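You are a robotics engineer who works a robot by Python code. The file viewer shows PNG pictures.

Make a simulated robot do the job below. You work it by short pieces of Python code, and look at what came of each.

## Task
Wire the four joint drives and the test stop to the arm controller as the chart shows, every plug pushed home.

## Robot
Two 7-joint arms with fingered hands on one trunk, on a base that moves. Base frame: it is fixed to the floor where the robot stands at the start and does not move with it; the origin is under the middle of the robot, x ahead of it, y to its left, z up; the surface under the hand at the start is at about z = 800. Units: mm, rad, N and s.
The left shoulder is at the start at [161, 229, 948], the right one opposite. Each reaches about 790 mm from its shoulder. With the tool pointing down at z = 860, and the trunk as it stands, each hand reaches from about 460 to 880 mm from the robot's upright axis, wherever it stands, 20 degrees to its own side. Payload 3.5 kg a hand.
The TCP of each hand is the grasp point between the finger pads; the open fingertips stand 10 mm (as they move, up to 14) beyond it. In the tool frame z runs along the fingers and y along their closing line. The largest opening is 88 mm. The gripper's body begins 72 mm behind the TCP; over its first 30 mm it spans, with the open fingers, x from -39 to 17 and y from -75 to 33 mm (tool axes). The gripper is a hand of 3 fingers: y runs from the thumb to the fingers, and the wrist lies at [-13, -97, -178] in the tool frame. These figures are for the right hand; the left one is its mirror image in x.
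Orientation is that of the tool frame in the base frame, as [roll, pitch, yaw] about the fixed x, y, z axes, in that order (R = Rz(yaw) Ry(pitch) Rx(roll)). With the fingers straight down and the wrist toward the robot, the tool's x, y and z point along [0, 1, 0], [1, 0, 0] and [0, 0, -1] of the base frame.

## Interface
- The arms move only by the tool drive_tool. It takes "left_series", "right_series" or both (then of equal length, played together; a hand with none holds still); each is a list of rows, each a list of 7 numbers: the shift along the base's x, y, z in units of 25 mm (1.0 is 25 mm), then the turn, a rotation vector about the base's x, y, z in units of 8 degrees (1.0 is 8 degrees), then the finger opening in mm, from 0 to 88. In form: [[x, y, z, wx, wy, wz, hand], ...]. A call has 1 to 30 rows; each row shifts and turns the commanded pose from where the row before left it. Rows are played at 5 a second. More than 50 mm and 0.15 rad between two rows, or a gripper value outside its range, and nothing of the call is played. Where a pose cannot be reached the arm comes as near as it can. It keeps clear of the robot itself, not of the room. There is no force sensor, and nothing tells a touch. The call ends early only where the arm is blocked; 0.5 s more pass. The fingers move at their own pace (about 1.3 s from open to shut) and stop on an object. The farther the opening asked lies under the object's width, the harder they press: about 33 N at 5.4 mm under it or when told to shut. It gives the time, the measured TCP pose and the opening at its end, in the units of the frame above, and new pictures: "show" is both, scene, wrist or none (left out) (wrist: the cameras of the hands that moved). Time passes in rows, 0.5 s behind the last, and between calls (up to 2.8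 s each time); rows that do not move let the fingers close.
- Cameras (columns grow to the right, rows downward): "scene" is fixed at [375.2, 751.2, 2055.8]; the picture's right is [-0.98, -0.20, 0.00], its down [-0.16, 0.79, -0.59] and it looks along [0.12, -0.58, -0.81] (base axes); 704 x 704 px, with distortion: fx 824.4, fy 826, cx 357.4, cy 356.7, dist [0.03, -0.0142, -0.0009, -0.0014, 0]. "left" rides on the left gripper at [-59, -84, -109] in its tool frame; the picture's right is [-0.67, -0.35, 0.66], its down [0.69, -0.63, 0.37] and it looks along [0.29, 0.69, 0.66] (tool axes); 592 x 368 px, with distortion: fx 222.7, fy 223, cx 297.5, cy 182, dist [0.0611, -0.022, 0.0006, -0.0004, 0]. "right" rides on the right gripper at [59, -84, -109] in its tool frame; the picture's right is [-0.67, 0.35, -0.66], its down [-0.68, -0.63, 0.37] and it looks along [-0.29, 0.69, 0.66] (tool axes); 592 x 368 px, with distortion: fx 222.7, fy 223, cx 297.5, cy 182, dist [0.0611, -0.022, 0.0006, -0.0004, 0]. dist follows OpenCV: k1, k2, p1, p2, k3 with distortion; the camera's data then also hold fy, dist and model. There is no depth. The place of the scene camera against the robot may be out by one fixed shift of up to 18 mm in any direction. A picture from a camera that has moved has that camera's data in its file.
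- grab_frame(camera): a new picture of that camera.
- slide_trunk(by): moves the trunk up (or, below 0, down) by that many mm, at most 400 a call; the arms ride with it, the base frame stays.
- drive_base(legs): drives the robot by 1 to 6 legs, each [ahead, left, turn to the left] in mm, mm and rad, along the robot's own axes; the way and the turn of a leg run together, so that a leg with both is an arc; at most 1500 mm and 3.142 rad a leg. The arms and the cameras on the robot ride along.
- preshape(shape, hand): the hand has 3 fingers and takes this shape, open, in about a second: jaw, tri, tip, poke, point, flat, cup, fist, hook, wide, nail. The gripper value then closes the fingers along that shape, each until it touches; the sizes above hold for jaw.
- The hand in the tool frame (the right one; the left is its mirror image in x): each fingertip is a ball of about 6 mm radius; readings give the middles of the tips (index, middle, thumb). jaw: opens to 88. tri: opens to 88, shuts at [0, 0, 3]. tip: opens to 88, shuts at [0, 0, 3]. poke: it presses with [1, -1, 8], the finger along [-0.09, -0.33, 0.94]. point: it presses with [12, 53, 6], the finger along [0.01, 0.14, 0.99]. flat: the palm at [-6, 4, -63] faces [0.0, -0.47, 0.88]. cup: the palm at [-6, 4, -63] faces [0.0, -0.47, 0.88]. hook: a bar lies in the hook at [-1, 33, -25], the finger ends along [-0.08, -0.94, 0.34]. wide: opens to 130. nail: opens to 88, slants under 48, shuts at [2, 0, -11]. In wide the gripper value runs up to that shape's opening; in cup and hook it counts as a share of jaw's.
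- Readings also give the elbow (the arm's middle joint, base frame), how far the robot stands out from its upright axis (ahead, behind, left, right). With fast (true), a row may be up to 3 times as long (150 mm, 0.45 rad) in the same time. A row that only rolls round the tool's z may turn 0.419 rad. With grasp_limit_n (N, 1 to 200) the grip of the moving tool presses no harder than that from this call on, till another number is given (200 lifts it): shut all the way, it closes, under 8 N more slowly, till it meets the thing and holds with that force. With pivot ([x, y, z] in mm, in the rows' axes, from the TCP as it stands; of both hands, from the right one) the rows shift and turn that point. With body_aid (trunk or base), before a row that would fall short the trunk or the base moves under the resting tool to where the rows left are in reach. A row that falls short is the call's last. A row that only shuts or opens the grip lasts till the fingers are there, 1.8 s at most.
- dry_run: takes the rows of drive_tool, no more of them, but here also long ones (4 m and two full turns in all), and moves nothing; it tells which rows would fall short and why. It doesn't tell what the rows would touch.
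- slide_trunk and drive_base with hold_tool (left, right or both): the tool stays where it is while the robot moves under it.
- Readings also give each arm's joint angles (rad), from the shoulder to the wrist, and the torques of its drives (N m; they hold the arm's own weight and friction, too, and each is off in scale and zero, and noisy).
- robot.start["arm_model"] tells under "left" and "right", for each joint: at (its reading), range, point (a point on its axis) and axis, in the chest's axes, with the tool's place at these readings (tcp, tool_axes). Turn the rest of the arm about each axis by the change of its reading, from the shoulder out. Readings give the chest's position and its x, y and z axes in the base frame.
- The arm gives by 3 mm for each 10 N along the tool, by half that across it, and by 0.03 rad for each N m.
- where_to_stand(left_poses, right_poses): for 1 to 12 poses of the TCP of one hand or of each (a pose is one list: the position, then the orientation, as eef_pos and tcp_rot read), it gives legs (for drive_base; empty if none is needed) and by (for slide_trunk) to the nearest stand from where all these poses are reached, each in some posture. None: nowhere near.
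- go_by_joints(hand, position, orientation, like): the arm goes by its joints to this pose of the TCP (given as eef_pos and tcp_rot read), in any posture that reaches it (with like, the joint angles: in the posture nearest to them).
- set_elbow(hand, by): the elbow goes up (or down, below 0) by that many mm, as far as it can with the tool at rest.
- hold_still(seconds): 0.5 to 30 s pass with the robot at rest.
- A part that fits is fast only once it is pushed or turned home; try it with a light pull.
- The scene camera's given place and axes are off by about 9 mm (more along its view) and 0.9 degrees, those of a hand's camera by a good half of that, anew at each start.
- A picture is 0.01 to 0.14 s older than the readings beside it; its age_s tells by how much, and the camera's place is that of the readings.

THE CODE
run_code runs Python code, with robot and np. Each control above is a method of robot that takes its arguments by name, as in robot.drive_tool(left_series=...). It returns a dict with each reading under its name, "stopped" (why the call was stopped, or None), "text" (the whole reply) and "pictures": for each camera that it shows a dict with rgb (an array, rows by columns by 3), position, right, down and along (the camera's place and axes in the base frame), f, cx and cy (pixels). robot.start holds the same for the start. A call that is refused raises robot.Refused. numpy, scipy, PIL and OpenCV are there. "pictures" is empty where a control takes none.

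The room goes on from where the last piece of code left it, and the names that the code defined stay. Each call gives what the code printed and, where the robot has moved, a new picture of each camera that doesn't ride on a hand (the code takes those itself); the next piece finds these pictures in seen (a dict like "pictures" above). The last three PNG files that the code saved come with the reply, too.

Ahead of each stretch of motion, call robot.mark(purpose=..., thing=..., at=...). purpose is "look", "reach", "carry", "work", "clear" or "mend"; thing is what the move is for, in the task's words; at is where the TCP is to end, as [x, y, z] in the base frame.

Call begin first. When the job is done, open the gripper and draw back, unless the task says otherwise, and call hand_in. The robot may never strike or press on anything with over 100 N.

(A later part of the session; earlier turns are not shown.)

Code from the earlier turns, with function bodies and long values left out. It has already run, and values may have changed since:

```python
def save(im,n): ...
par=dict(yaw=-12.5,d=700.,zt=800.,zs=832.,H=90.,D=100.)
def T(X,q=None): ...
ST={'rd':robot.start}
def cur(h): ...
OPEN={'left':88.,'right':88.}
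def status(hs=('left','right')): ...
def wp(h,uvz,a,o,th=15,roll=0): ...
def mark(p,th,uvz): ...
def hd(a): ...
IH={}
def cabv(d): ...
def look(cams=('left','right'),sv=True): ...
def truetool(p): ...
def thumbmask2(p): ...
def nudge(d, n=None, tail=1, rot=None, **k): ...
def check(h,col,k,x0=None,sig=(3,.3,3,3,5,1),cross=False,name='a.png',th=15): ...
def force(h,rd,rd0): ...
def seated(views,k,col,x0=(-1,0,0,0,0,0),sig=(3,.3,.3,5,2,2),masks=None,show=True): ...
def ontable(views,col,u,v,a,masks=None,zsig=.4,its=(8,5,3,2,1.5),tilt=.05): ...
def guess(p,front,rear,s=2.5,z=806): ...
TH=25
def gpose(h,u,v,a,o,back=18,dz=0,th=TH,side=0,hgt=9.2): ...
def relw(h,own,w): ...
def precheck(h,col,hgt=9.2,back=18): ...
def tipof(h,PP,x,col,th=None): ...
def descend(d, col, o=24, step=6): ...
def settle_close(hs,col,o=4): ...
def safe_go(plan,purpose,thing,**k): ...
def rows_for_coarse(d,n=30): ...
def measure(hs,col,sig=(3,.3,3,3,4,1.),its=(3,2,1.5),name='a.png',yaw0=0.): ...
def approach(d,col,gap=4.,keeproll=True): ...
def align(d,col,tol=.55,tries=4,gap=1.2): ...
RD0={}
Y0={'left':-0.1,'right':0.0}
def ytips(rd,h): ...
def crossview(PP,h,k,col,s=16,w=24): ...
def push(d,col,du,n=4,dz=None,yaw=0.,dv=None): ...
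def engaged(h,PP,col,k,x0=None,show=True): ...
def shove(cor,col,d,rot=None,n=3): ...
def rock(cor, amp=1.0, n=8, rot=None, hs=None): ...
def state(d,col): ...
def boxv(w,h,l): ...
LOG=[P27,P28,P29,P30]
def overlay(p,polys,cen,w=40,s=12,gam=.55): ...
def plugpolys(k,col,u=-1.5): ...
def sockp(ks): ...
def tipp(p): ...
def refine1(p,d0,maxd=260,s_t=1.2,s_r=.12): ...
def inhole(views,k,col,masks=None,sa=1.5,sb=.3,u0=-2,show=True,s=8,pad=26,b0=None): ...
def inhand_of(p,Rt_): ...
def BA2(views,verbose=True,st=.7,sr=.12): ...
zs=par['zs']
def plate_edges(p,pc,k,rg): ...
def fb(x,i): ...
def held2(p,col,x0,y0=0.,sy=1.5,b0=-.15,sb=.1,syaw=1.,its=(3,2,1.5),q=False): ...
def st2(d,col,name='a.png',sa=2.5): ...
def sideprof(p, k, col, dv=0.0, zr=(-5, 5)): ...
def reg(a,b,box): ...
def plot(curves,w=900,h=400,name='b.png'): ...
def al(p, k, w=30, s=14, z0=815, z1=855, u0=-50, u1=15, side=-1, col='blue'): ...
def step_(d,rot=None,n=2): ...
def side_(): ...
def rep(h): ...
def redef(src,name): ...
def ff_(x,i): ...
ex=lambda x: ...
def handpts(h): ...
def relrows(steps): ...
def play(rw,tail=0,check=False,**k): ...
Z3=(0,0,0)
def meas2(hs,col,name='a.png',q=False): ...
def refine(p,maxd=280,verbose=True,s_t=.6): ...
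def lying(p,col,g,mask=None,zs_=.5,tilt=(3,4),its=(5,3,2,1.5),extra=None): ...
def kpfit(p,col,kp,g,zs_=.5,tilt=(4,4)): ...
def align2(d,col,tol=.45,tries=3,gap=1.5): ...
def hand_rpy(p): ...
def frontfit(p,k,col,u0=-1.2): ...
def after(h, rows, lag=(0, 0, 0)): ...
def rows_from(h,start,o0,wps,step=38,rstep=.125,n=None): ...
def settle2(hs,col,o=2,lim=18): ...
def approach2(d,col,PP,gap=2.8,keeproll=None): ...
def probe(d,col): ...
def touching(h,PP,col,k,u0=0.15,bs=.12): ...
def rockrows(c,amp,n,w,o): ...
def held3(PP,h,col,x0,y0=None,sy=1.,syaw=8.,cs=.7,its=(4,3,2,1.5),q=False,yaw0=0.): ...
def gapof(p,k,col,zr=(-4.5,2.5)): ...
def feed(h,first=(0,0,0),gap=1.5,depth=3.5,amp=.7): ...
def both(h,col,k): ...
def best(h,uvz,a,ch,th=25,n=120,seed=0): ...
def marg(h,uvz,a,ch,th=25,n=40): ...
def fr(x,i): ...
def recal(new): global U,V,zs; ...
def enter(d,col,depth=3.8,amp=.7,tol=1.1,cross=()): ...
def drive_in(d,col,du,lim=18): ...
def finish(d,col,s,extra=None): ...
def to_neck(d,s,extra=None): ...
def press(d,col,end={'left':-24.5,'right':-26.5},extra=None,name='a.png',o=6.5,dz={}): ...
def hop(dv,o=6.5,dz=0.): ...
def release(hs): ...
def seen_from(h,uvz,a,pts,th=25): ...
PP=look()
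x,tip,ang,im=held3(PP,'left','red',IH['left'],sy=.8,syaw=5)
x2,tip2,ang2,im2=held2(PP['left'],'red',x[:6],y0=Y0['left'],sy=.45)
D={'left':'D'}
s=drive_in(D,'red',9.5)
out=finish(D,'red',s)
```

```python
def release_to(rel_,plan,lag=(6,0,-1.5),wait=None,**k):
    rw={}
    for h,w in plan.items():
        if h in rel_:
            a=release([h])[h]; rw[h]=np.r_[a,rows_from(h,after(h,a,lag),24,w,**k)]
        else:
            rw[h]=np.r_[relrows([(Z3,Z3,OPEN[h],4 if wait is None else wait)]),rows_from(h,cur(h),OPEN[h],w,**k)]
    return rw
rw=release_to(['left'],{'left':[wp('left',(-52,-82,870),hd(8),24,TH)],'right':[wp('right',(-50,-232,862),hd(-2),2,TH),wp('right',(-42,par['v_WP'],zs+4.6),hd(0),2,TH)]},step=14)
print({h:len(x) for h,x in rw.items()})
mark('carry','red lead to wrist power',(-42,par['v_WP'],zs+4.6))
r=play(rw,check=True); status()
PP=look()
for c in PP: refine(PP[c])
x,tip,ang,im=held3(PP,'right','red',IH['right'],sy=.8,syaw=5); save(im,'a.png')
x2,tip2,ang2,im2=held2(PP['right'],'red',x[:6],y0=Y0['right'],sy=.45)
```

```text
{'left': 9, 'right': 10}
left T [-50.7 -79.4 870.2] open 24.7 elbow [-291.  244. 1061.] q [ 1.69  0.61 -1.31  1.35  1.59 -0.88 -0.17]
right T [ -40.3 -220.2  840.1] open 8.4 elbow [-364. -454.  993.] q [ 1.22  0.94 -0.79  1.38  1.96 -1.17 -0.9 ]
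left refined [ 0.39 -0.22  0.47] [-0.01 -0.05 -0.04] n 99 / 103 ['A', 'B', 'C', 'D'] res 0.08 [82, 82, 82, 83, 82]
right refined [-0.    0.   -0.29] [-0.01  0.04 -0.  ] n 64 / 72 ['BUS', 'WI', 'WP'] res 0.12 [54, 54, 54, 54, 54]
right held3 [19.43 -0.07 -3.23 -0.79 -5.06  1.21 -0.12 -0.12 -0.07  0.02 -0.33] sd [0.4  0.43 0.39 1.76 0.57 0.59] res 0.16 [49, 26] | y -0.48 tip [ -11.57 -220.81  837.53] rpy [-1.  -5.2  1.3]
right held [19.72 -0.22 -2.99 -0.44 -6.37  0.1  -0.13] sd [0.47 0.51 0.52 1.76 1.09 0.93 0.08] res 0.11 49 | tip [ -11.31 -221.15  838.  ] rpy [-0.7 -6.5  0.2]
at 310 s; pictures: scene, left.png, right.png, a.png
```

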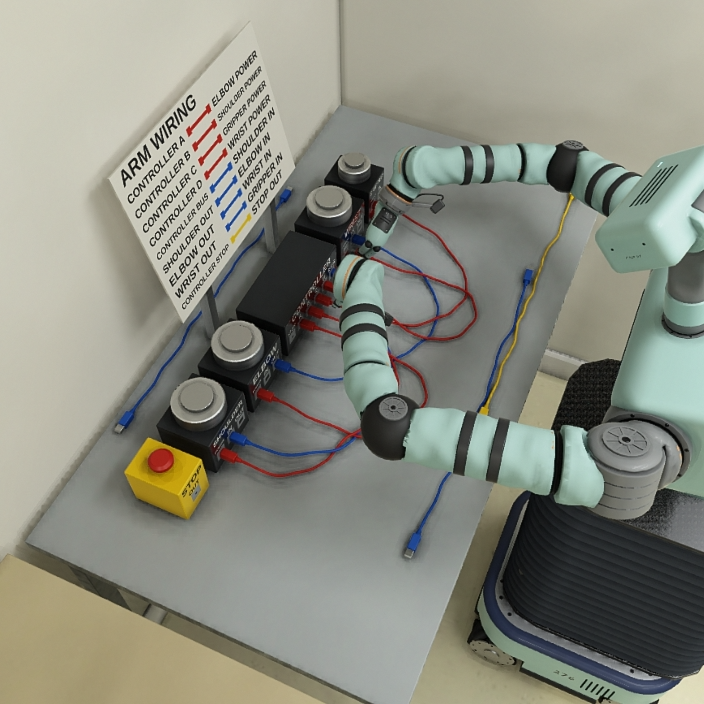

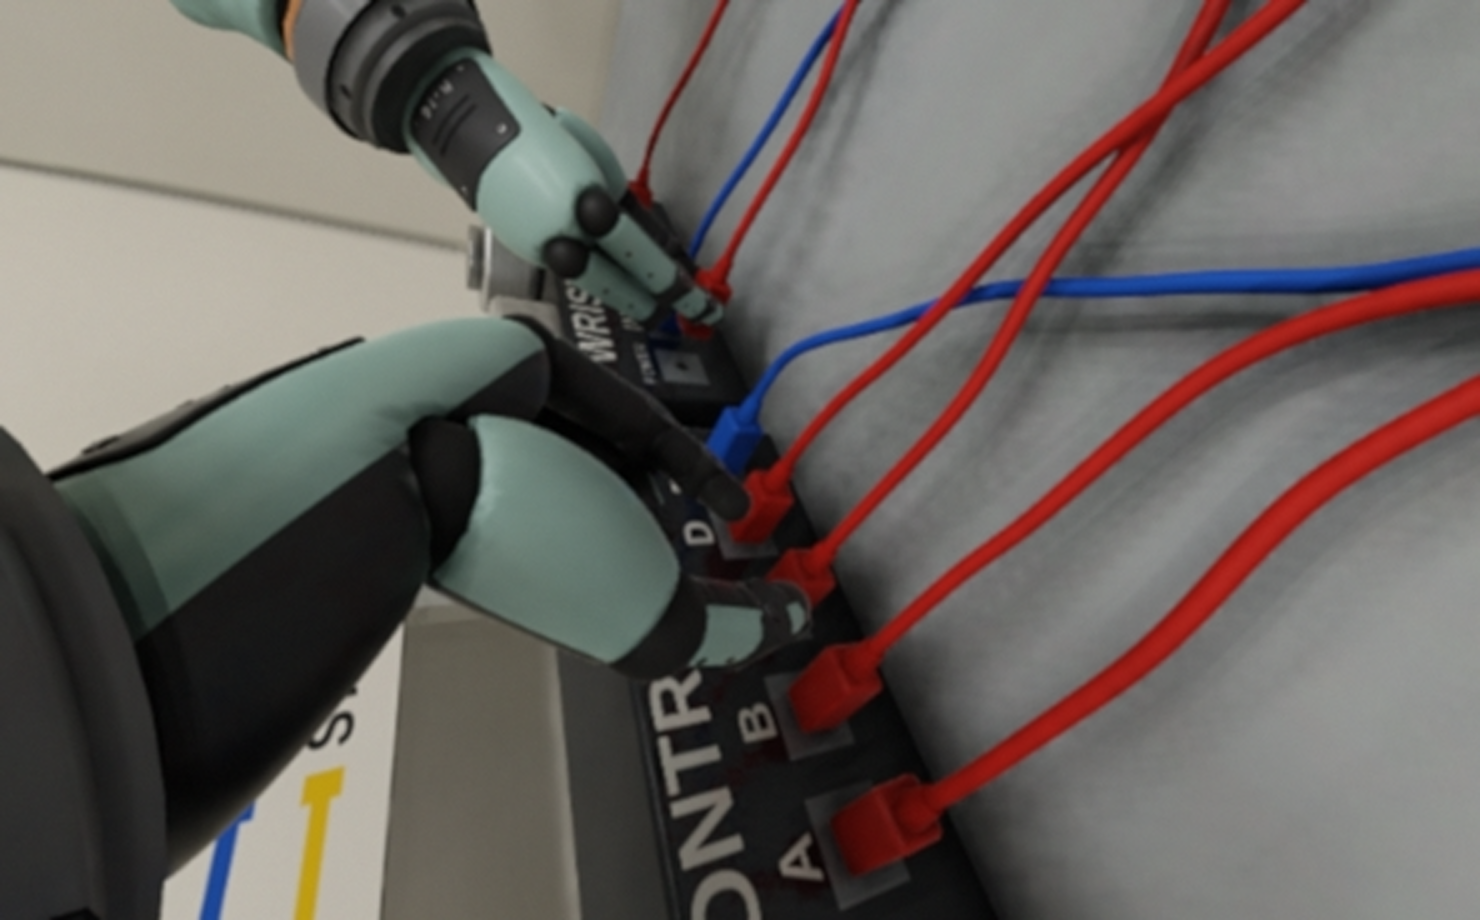

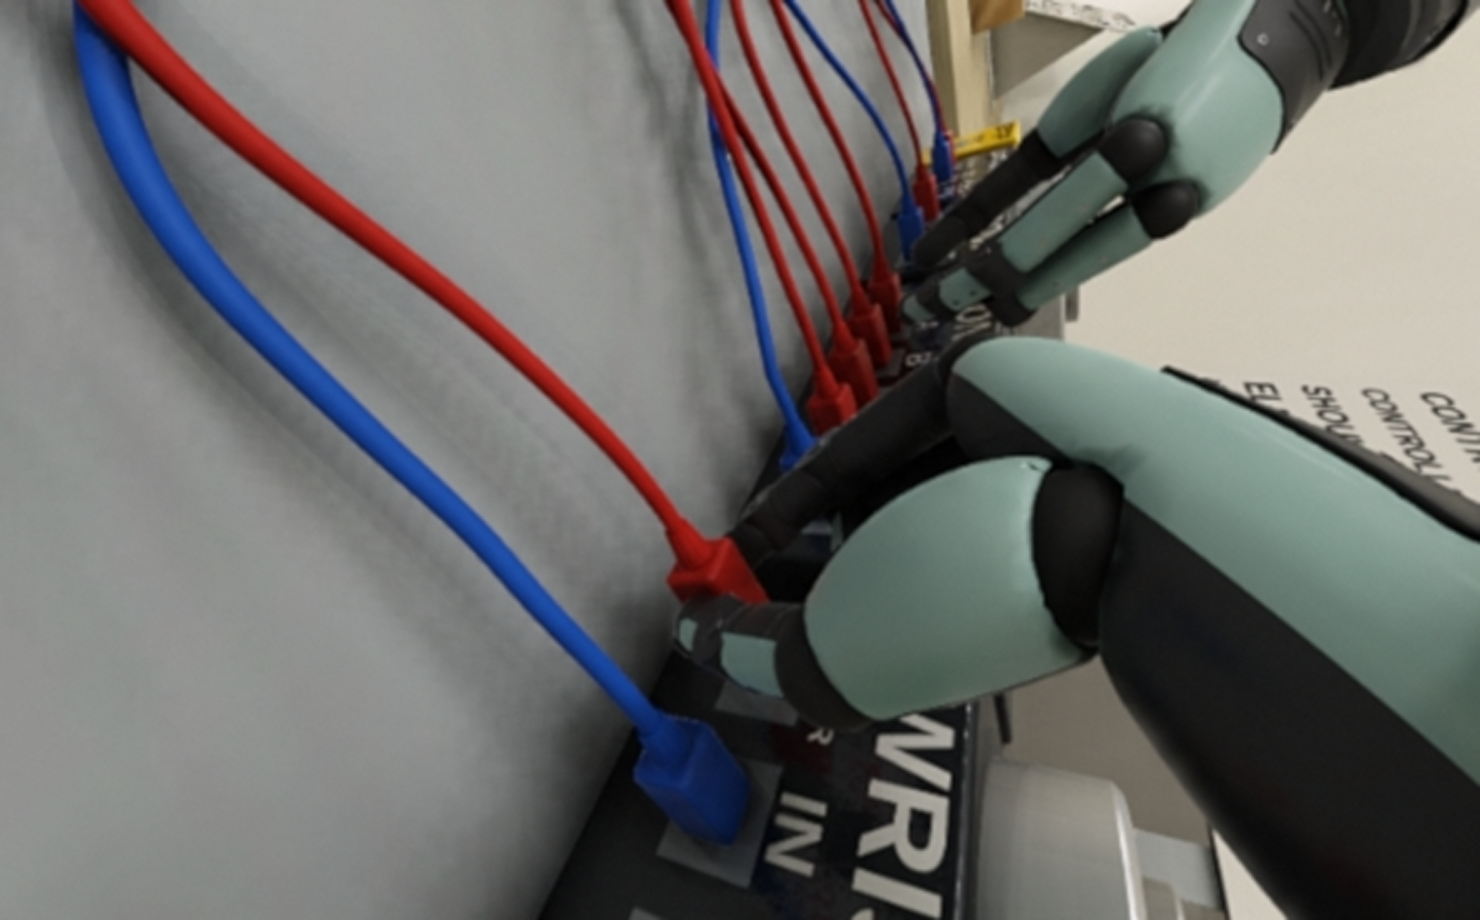

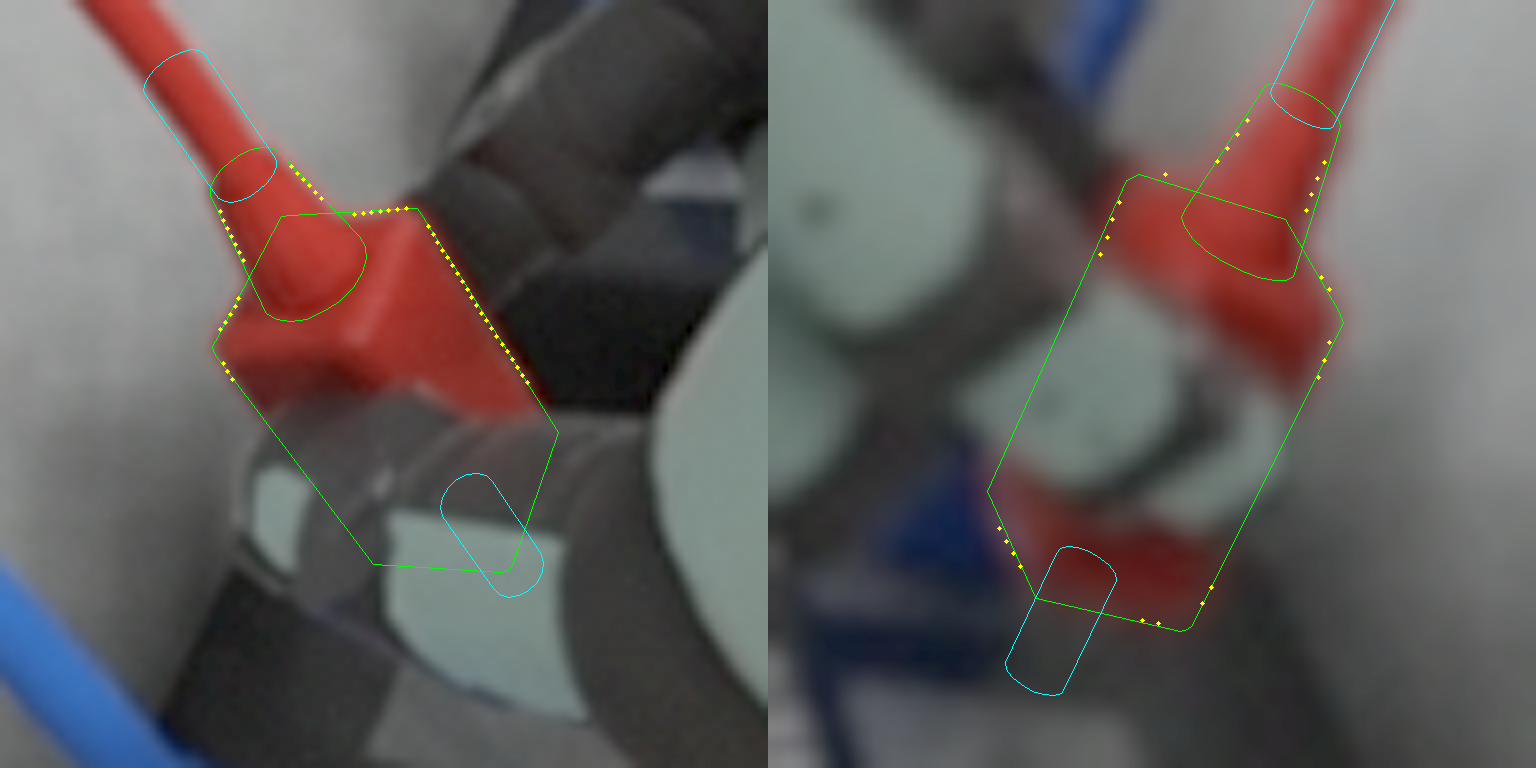

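```python
IH['right']=(x[:6]+x2[:6])/2
pl_=PP['left']
for k in ('A','B'):
    inhole([pl_],k,'red',u0=-.7,sa=2,sb=.08,b0=-.05); print(k,gapof(pl_,k,'red'))
D={'right':'WP'}
mark('work','red plug into wrist power',(-26,par['v_WP'],zs+5))
approach2(D,'red',PP)
o=enter(D,'red',cross=('right',))
```

```text
A in hole: face u -0.81 +-0.60 vz [0.43 0.14] rpy [1.2 1.5 1.1] bias [0.05] res 0.4 [76]
A 4.34
B in hole: face u -1.96 +-0.50 vz [-0.    0.17] rpy [ 2.4 -1.5  1.3] bias [0.04] res 0.16 [67]
B -2.24
    right WP tip [-3.05 -1.22  0.21] rpy [-1.  -0.4 -0.2] in hand [19.5 -0.2 -3.  -1.1 -6.1  0.5] plates 58 tips [0.8, 9.4, 2.3] [0.1, -11.9, 2.2]  (own [-2.84 -1.22  0.28], two views [-3.25 -1.22  0.14])
    right WP tip [-1.18  1.37  1.09] rpy [-3.6 -3.   0.9] in hand [19.8  0.5 -1.6 -3.8 -8.7  1.7] plates 66 tips [-0.3, 11.2, 3.7] [-0.4, -12.1, 2.7]  (own [-1.04  0.77  1.85], two views [-1.32  1.97  0.33])
    right WP tip [-3.35  0.11  2.87] rpy [-7.6 -7.4 -0.1] in hand [ 18.8   0.1  -0.1  -7.7 -13.1   0.6] plates 56 tips [0.4, 9.8, 3.3] [-1.0, -10.3, 2.1]  (own [-3.35  0.11  2.87], two views [-3.68  2.44 -0.16])
    FIT JUMPED - stop
at 313 s; pictures: scene, a.png
```

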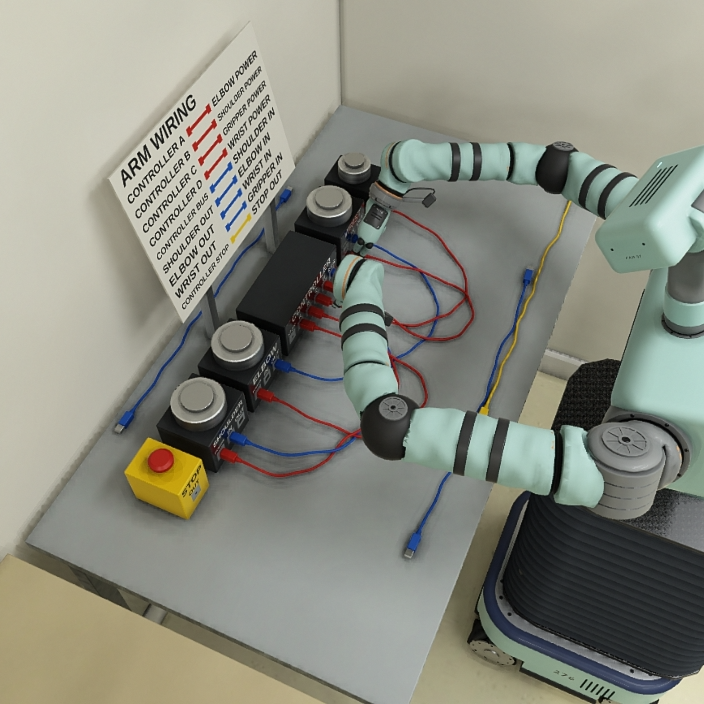

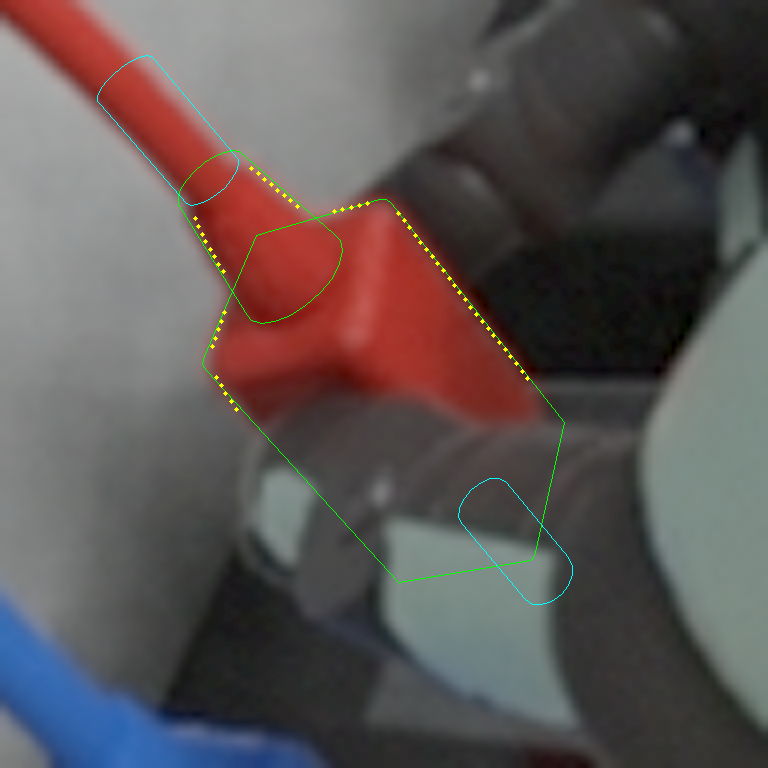

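```python
PP=look(sv=True)
for c in PP: refine(PP[c])
x,tip,ang,im=held3(PP,'right','red',[19,0,-3,-3,-6,4],sy=1.5,syaw=10,its=(5,4,3,2,1.5)); save(im,'a.png')
print(tip-[0,par['v_WP'],zs], T(truetool(PP['right'])[1]), hand_rpy(PP['right']))
for L in LOG[-3:]:
    x_,t_,a_,_=held3(L,'right','red',[19,0,-3,-3,-6,2],sy=1.5,syaw=10,its=(5,4,3,2,1.5)); print('   ',(t_-[0,par['v_WP'],zs]).round(2), T(truetool(L['right'])[1]).round(2), L['right']['rd']['right_joint torques'])
```

```text
left refined [ 0.37 -0.12  0.49] [-0.02 -0.05 -0.03] n 102 / 110 ['A', 'B', 'C', 'D'] res 0.09 [85, 85, 85, 85, 85]
right refined [-0.05  0.33 -0.6 ] [ 0.01  0.04 -0.  ] n 60 / 66 ['B', 'C', 'WI', 'WP'] res 0.13 [49, 49, 49, 49, 49]
right held3 [18.71  2.52 -3.06 -9.4  -4.84  7.37 -0.14 -0.05 -0.11 -0.08 -0.16] sd [0.42 0.43 0.41 1.58 0.59 0.55] res 0.19 [51, 27] | y 0.12 tip [  -3.69 -217.43  833.8 ] rpy [-8.7  0.8  6.6]
[-3.69  3.67 -1.49] [ -31.96 -220.88  838.85] [ 0.05  5.71 -0.72]
right held3 [19.12 -0.5  -2.81 -1.8  -5.63  0.74 -0.17 -0.01  0.09  0.01 -0.2 ] sd [0.42 0.48 0.44 1.67 0.73 0.73] res 0.16 [50, 24] | y -0.74 tip [  -3.45 -222.54  835.66] rpy [-1.7  0.   0.1]
    [-3.45 -1.44  0.37] [ -32.2  -221.86  840.35] [20.32, 7.59, 7.31, 1.93, 0.21, 0.4, 0.03]
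right held3 [19.74  1.2  -2.38 -4.23 -6.36  3.76 -0.18  0.01  0.05  0.02 -0.28] sd [0.42 0.44 0.41 1.65 0.6  0.58] res 0.16 [52, 27] | y -0.09 tip [  -1.35 -218.66  835.2 ] rpy [-3.8 -0.7  3. ]
    [-1.35  2.44 -0.09] [ -30.75 -220.12  839.4 ] [19.67, 7.53, 7.13, 1.85, 0.23, 0.44, 0.05]
right held3 [18.72  2.51 -2.98 -9.23 -5.1   7.25 -0.15 -0.07 -0.1  -0.06 -0.18] sd [0.41 0.44 0.42 1.58 0.62 0.57] res 0.19 [51, 26] | y 0.14 tip [  -3.69 -217.47  833.94] rpy [-8.5  0.6  6.5]
    [-3.69  3.63 -1.35] [ -31.98 -220.89  838.87] [20.38, 8.16, 7.33, 2.04, 0.3, 0.35, 0.06]
at 313 s; pictures: left.png, right.png, a.png
```

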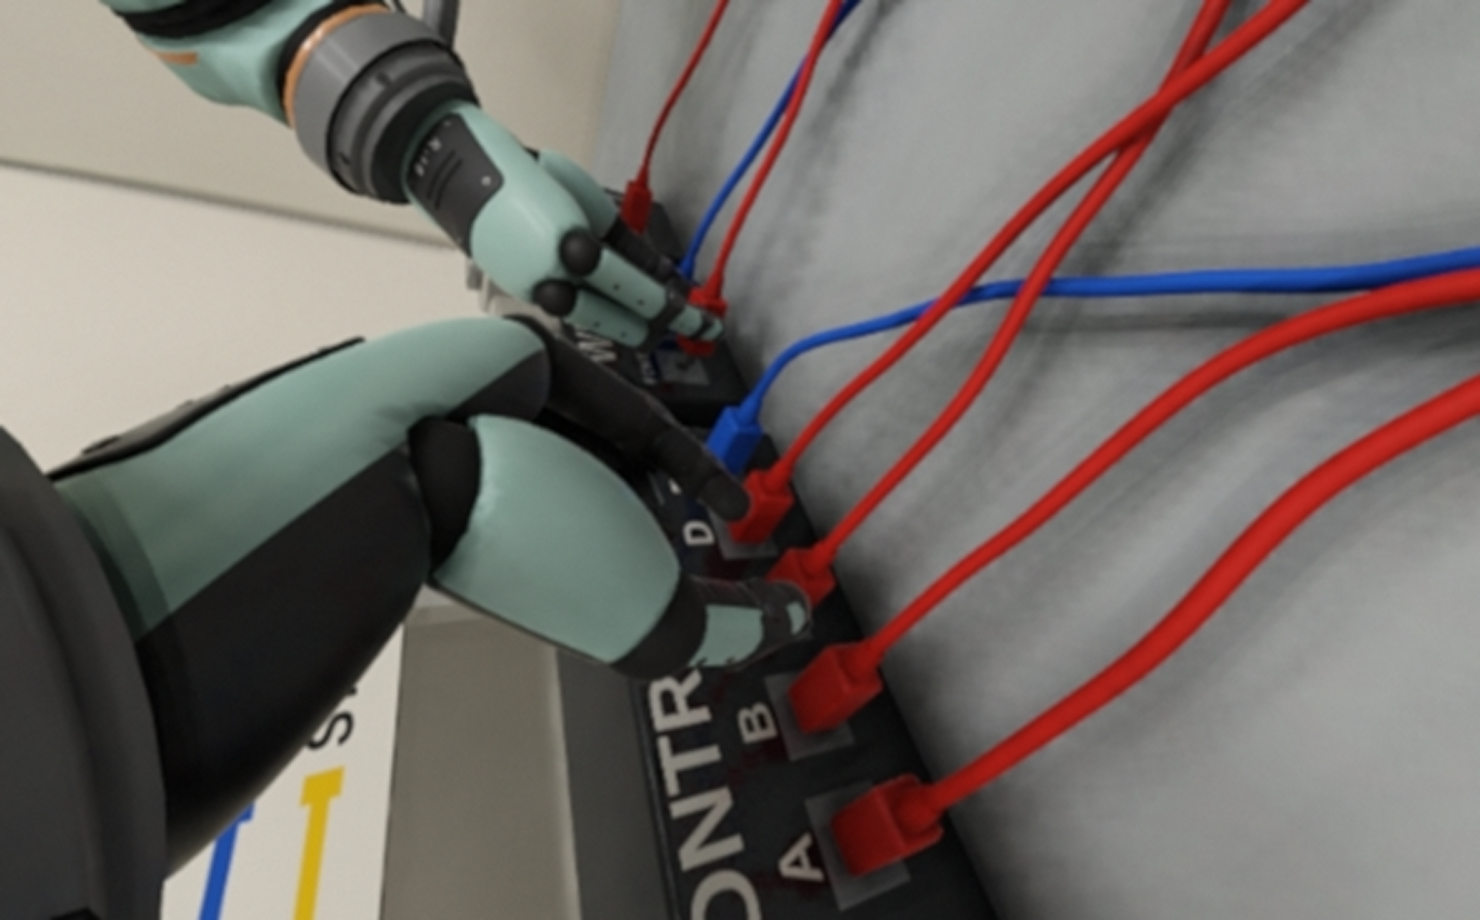

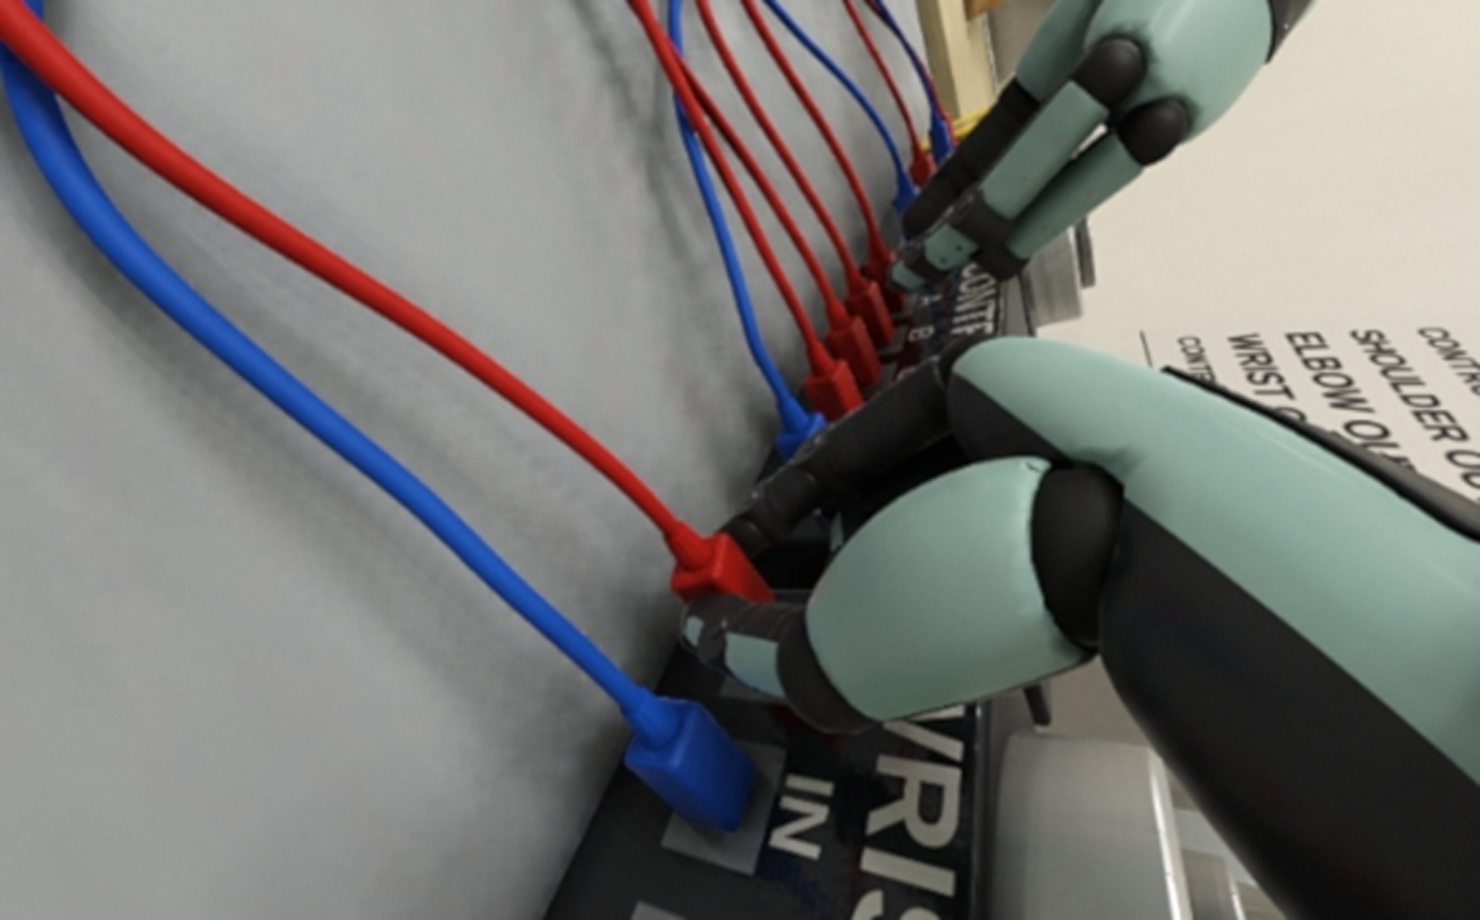

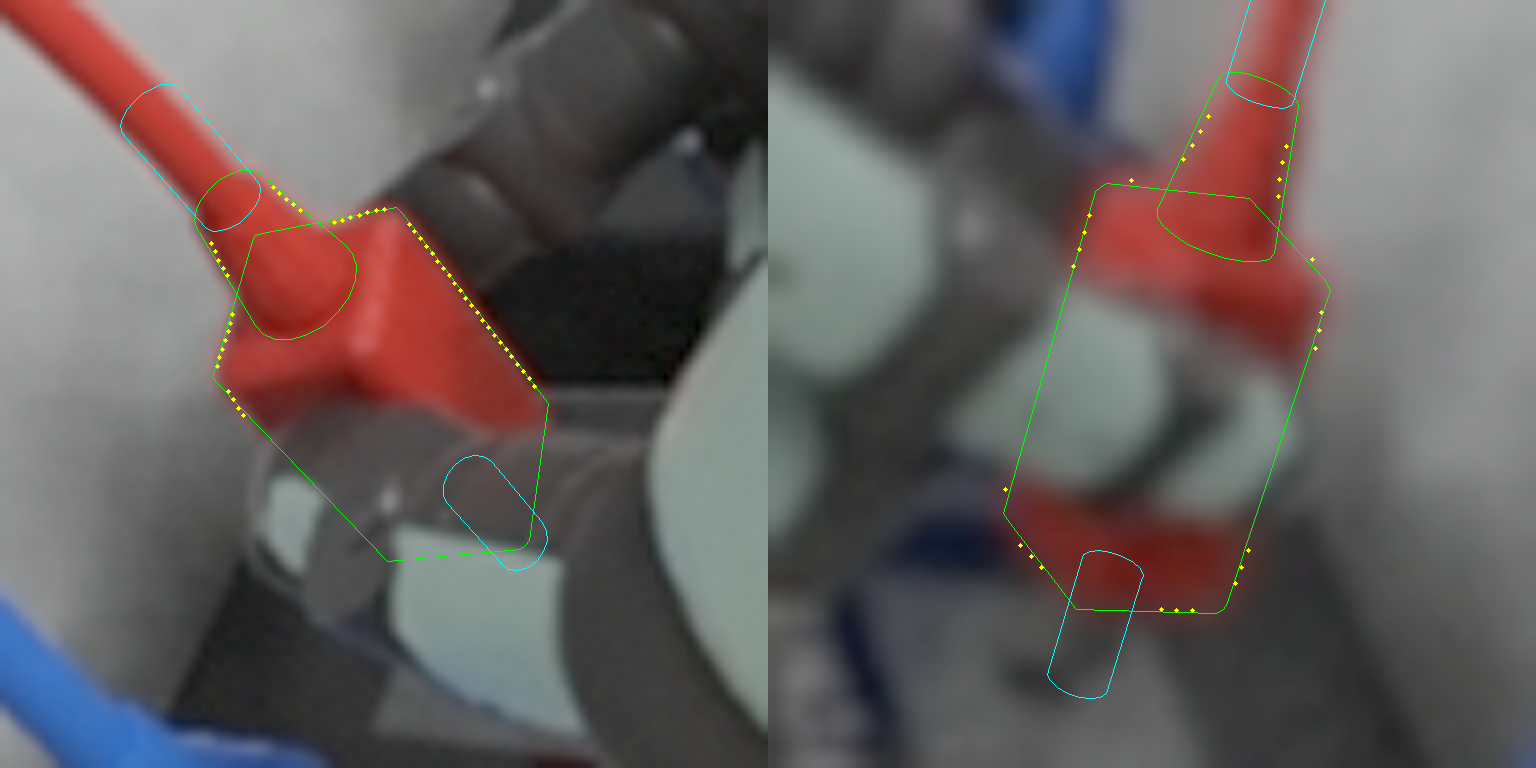

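```python
IH['right']=x[:6]
mark('mend','red plug into wrist power',(-32,par['v_WP'],zs+4.5))
r=play({'right':relrows([((0,-.5,1.1),Z3,2,2)])},tail=1,grasp_limit_n=9); print(r['right_gripper_width'],r['right_fingertips'])
def two(h,col,k,x0=None,sy=1.,syaw=8,name='a.png'):
    PP=look(sv=False)
    for c in PP: refine(PP[c],verbose=False)
    x,tip,ang,im=held3(PP,h,col,IH[h] if x0 is None else x0,sy=sy,syaw=syaw,its=(5,4,3,2,1.5)); save(im,name); IH[h]=x[:6]; e=tip-[0,par['v_'+k],zs]
    print('   ',h,k,'tip',e.round(2),'rpy',ang.round(1),'tcp',T(truetool(PP[h])[1]).round(1)); LOG.append(PP); return e,ang,PP
e,ang,PP=two('right','red','WP',[19,1,-3,-5,-5,4])
```

```text
8.6 [[-0.1, 9.7, 4.6], [-7.4, -3.0, -49.9], [1.5, -10.8, 1.9]]
right held3 [19.06  0.12 -2.24 -5.87 -6.65 -0.55 -0.19 -0.08  0.05 -0.   -0.14] sd [0.4  0.5  0.46 1.7  0.85 0.83] res 0.14 [46, 23] | y 0.31 tip [  -3.17 -221.56  836.13] rpy [-5.9 -1.  -1.3]
    right WP tip [-3.17 -0.46  0.84] rpy [-5.9 -1.  -1.3] tcp [ -31.9 -221.2  840.1]
at 313 s; pictures: scene, a.png
```

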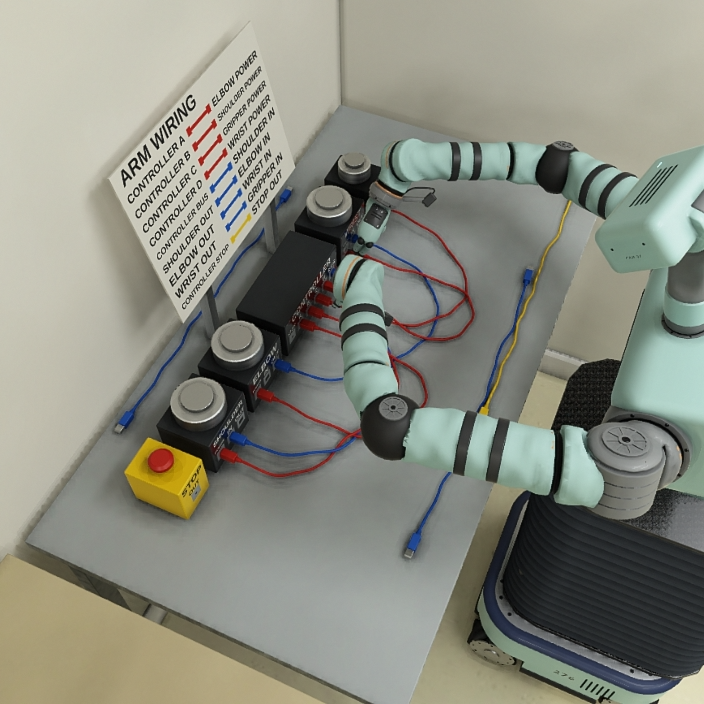

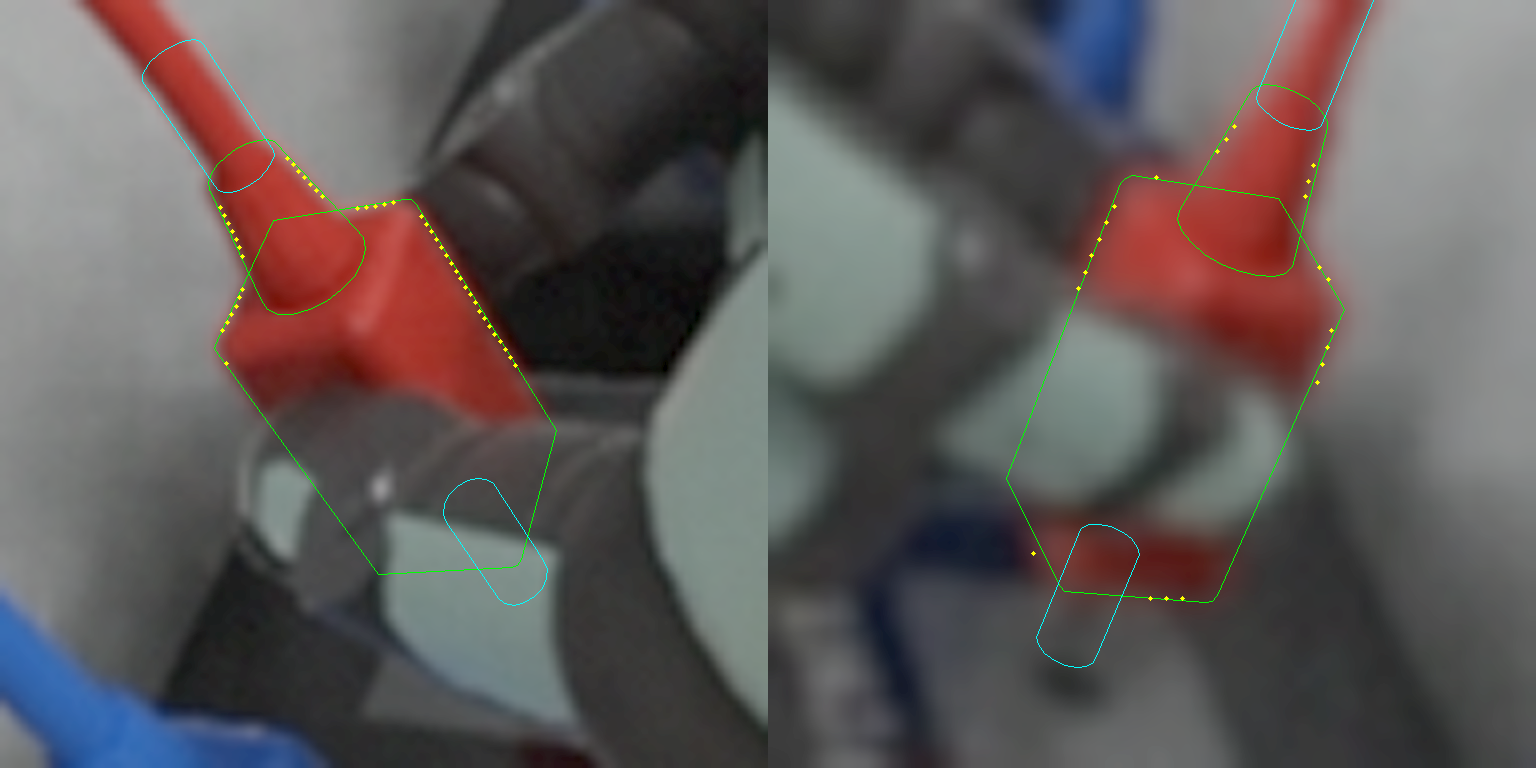

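```python
mark('work','red plug into wrist power',(-25,par['v_WP'],zs+4))
RD0['right']=ST['rd']
play({'right':feed('right',np.r_[0,.4,-.65],gap=-e[0],depth=3.8,amp=.7)})
o=probe(D,'red')
e,ang,PP=two('right','red','WP',name='b.png')
```

```text
right WP tip [1.22 0.23 0.29] rpy [-5.9  0.  -0.6] F [ 4.  -1.1 -0.4] in hand [18.   0.1 -2.6 -5.9 -5.6 -0.  -0.2] tips [-0.1, 9.7, 4.6] [1.5, -10.8, 1.9]
right held3 [18.51  0.66 -3.   -5.91 -5.55  0.23 -0.18 -0.08 -0.16 -0.06 -0.08] sd [0.42 0.56 0.52 1.76 0.91 0.91] res 0.16 [48, 20] | y 0.58 tip [   1.64 -220.29  835.1 ] rpy [-5.9  0.1 -0.4]
    right WP tip [ 1.64  0.81 -0.19] rpy [-5.9  0.1 -0.4] tcp [ -26.5 -220.7  839.9]
at 315 s; pictures: scene, a.png, b.png
```

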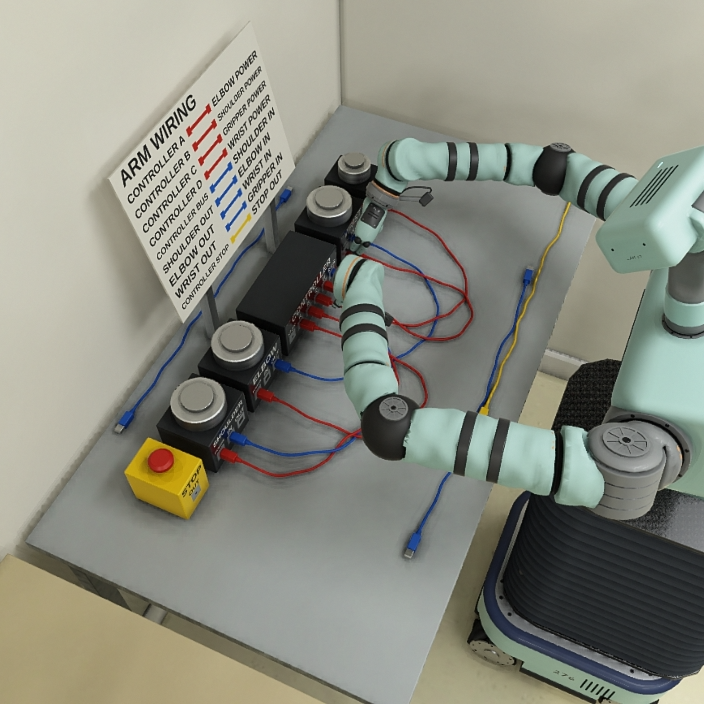

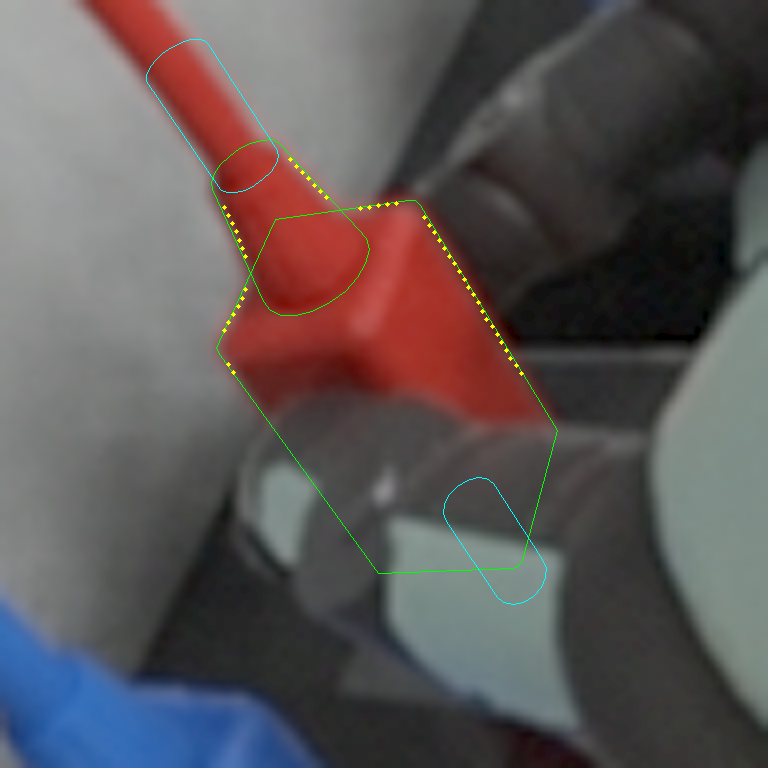

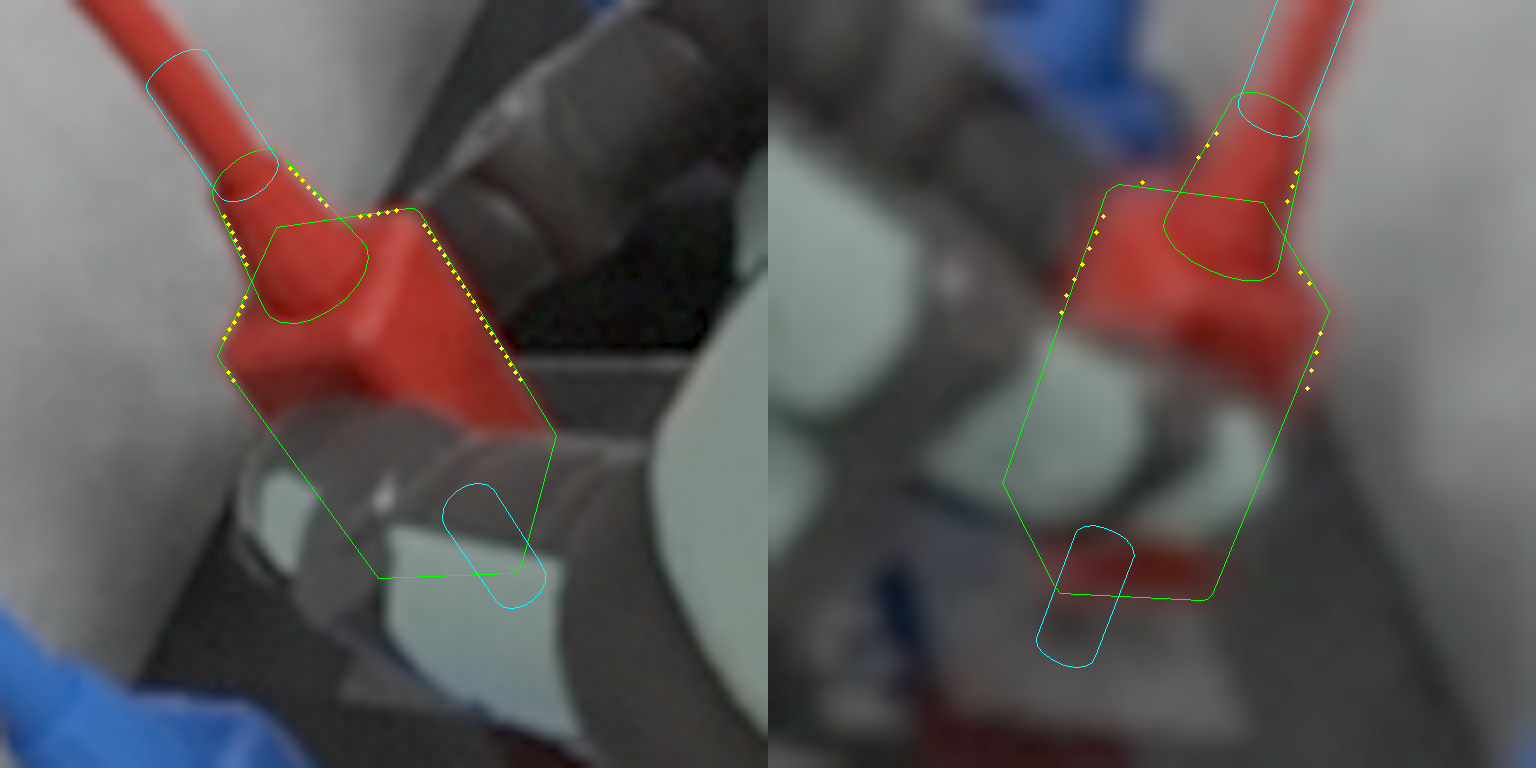

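```python
s=drive_in(D,'red',10,lim=16)
```

```text
WP in hole: face u -0.19 +-4.00 vz [0.   0.01] rpy [ 0.   0.8 -0.7] bias [-0.1] res 0.53 [11]
     right F [14.1 -0.4 -1.3] tcp [ -18.7 -220.1  839.3] in hand [18.8 -1.2 -2.  -0.  -5.2 -1.3] y -0.75 tips [0.4, 7.7, 3.2] [5.5, -10.4, 2.2]
at 317 s; pictures: scene, a.png
```

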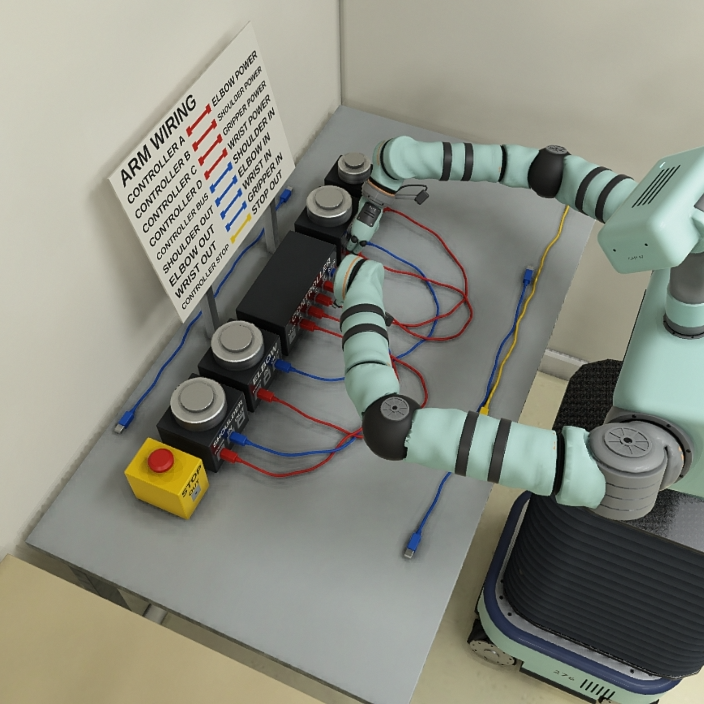

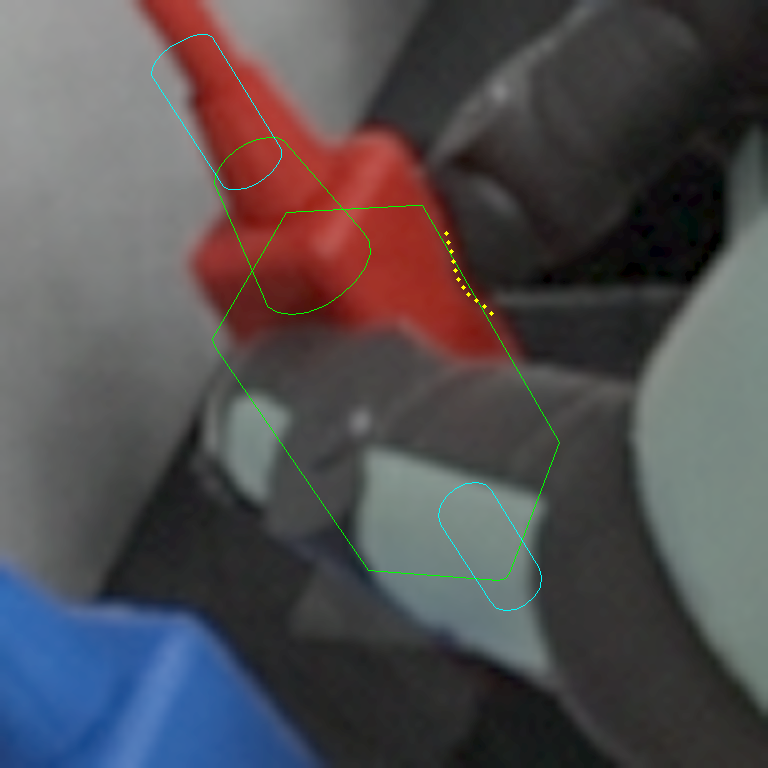

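```python
PP=look(sv=False)
for c in PP: refine(PP[c])
x,im,Rt_=inhole([PP['right'],PP['left']],'WP','red',[thumbmask2(PP['right']),None],u0=-7,sa=4,sb=.15,b0=-.1); save(im,'a.png')
x3,tip,ang,im=held3(PP,'right','red',[12,0,-3,-5,-5,0],sy=1.5,syaw=10,its=(5,4,3,2,1.5)); save(im,'b.png'); print(tip-[0,par['v_WP'],zs])
```

```text
left refined [ 0.17 -0.77 -0.06] [-0.02  0.01 -0.08] n 105 / 116 ['A', 'B', 'C', 'D'] res 0.11 [85, 85, 85, 85, 85]
right refined [ 0.47 -0.24  0.83] [-0.02 -0.04 -0.04] n 67 / 81 ['BUS', 'C', 'D', 'WI', 'WO', 'WP'] res 0.21 [49, 47, 48, 49, 48]
WP in hole: face u -4.91 +-0.14 vz [ 0.06 -0.1 ] rpy [-2.7 -1.9 -6.3] bias [-0.21 -0.02] res 0.37 [55, 22]
right held3 [14.27 -0.09 -3.23 -4.02 -6.8  -5.85 -0.18  0.03 -0.29 -0.09 -0.17] sd [0.41 0.53 0.49 1.85 0.9  0.96] res 0.35 [55, 21] | y 1.37 tip [   5.18 -220.96  834.64] rpy [-4.5 -0.8 -5.3]
[ 5.18  0.14 -0.65]
at 317 s; pictures: a.png, b.png
```

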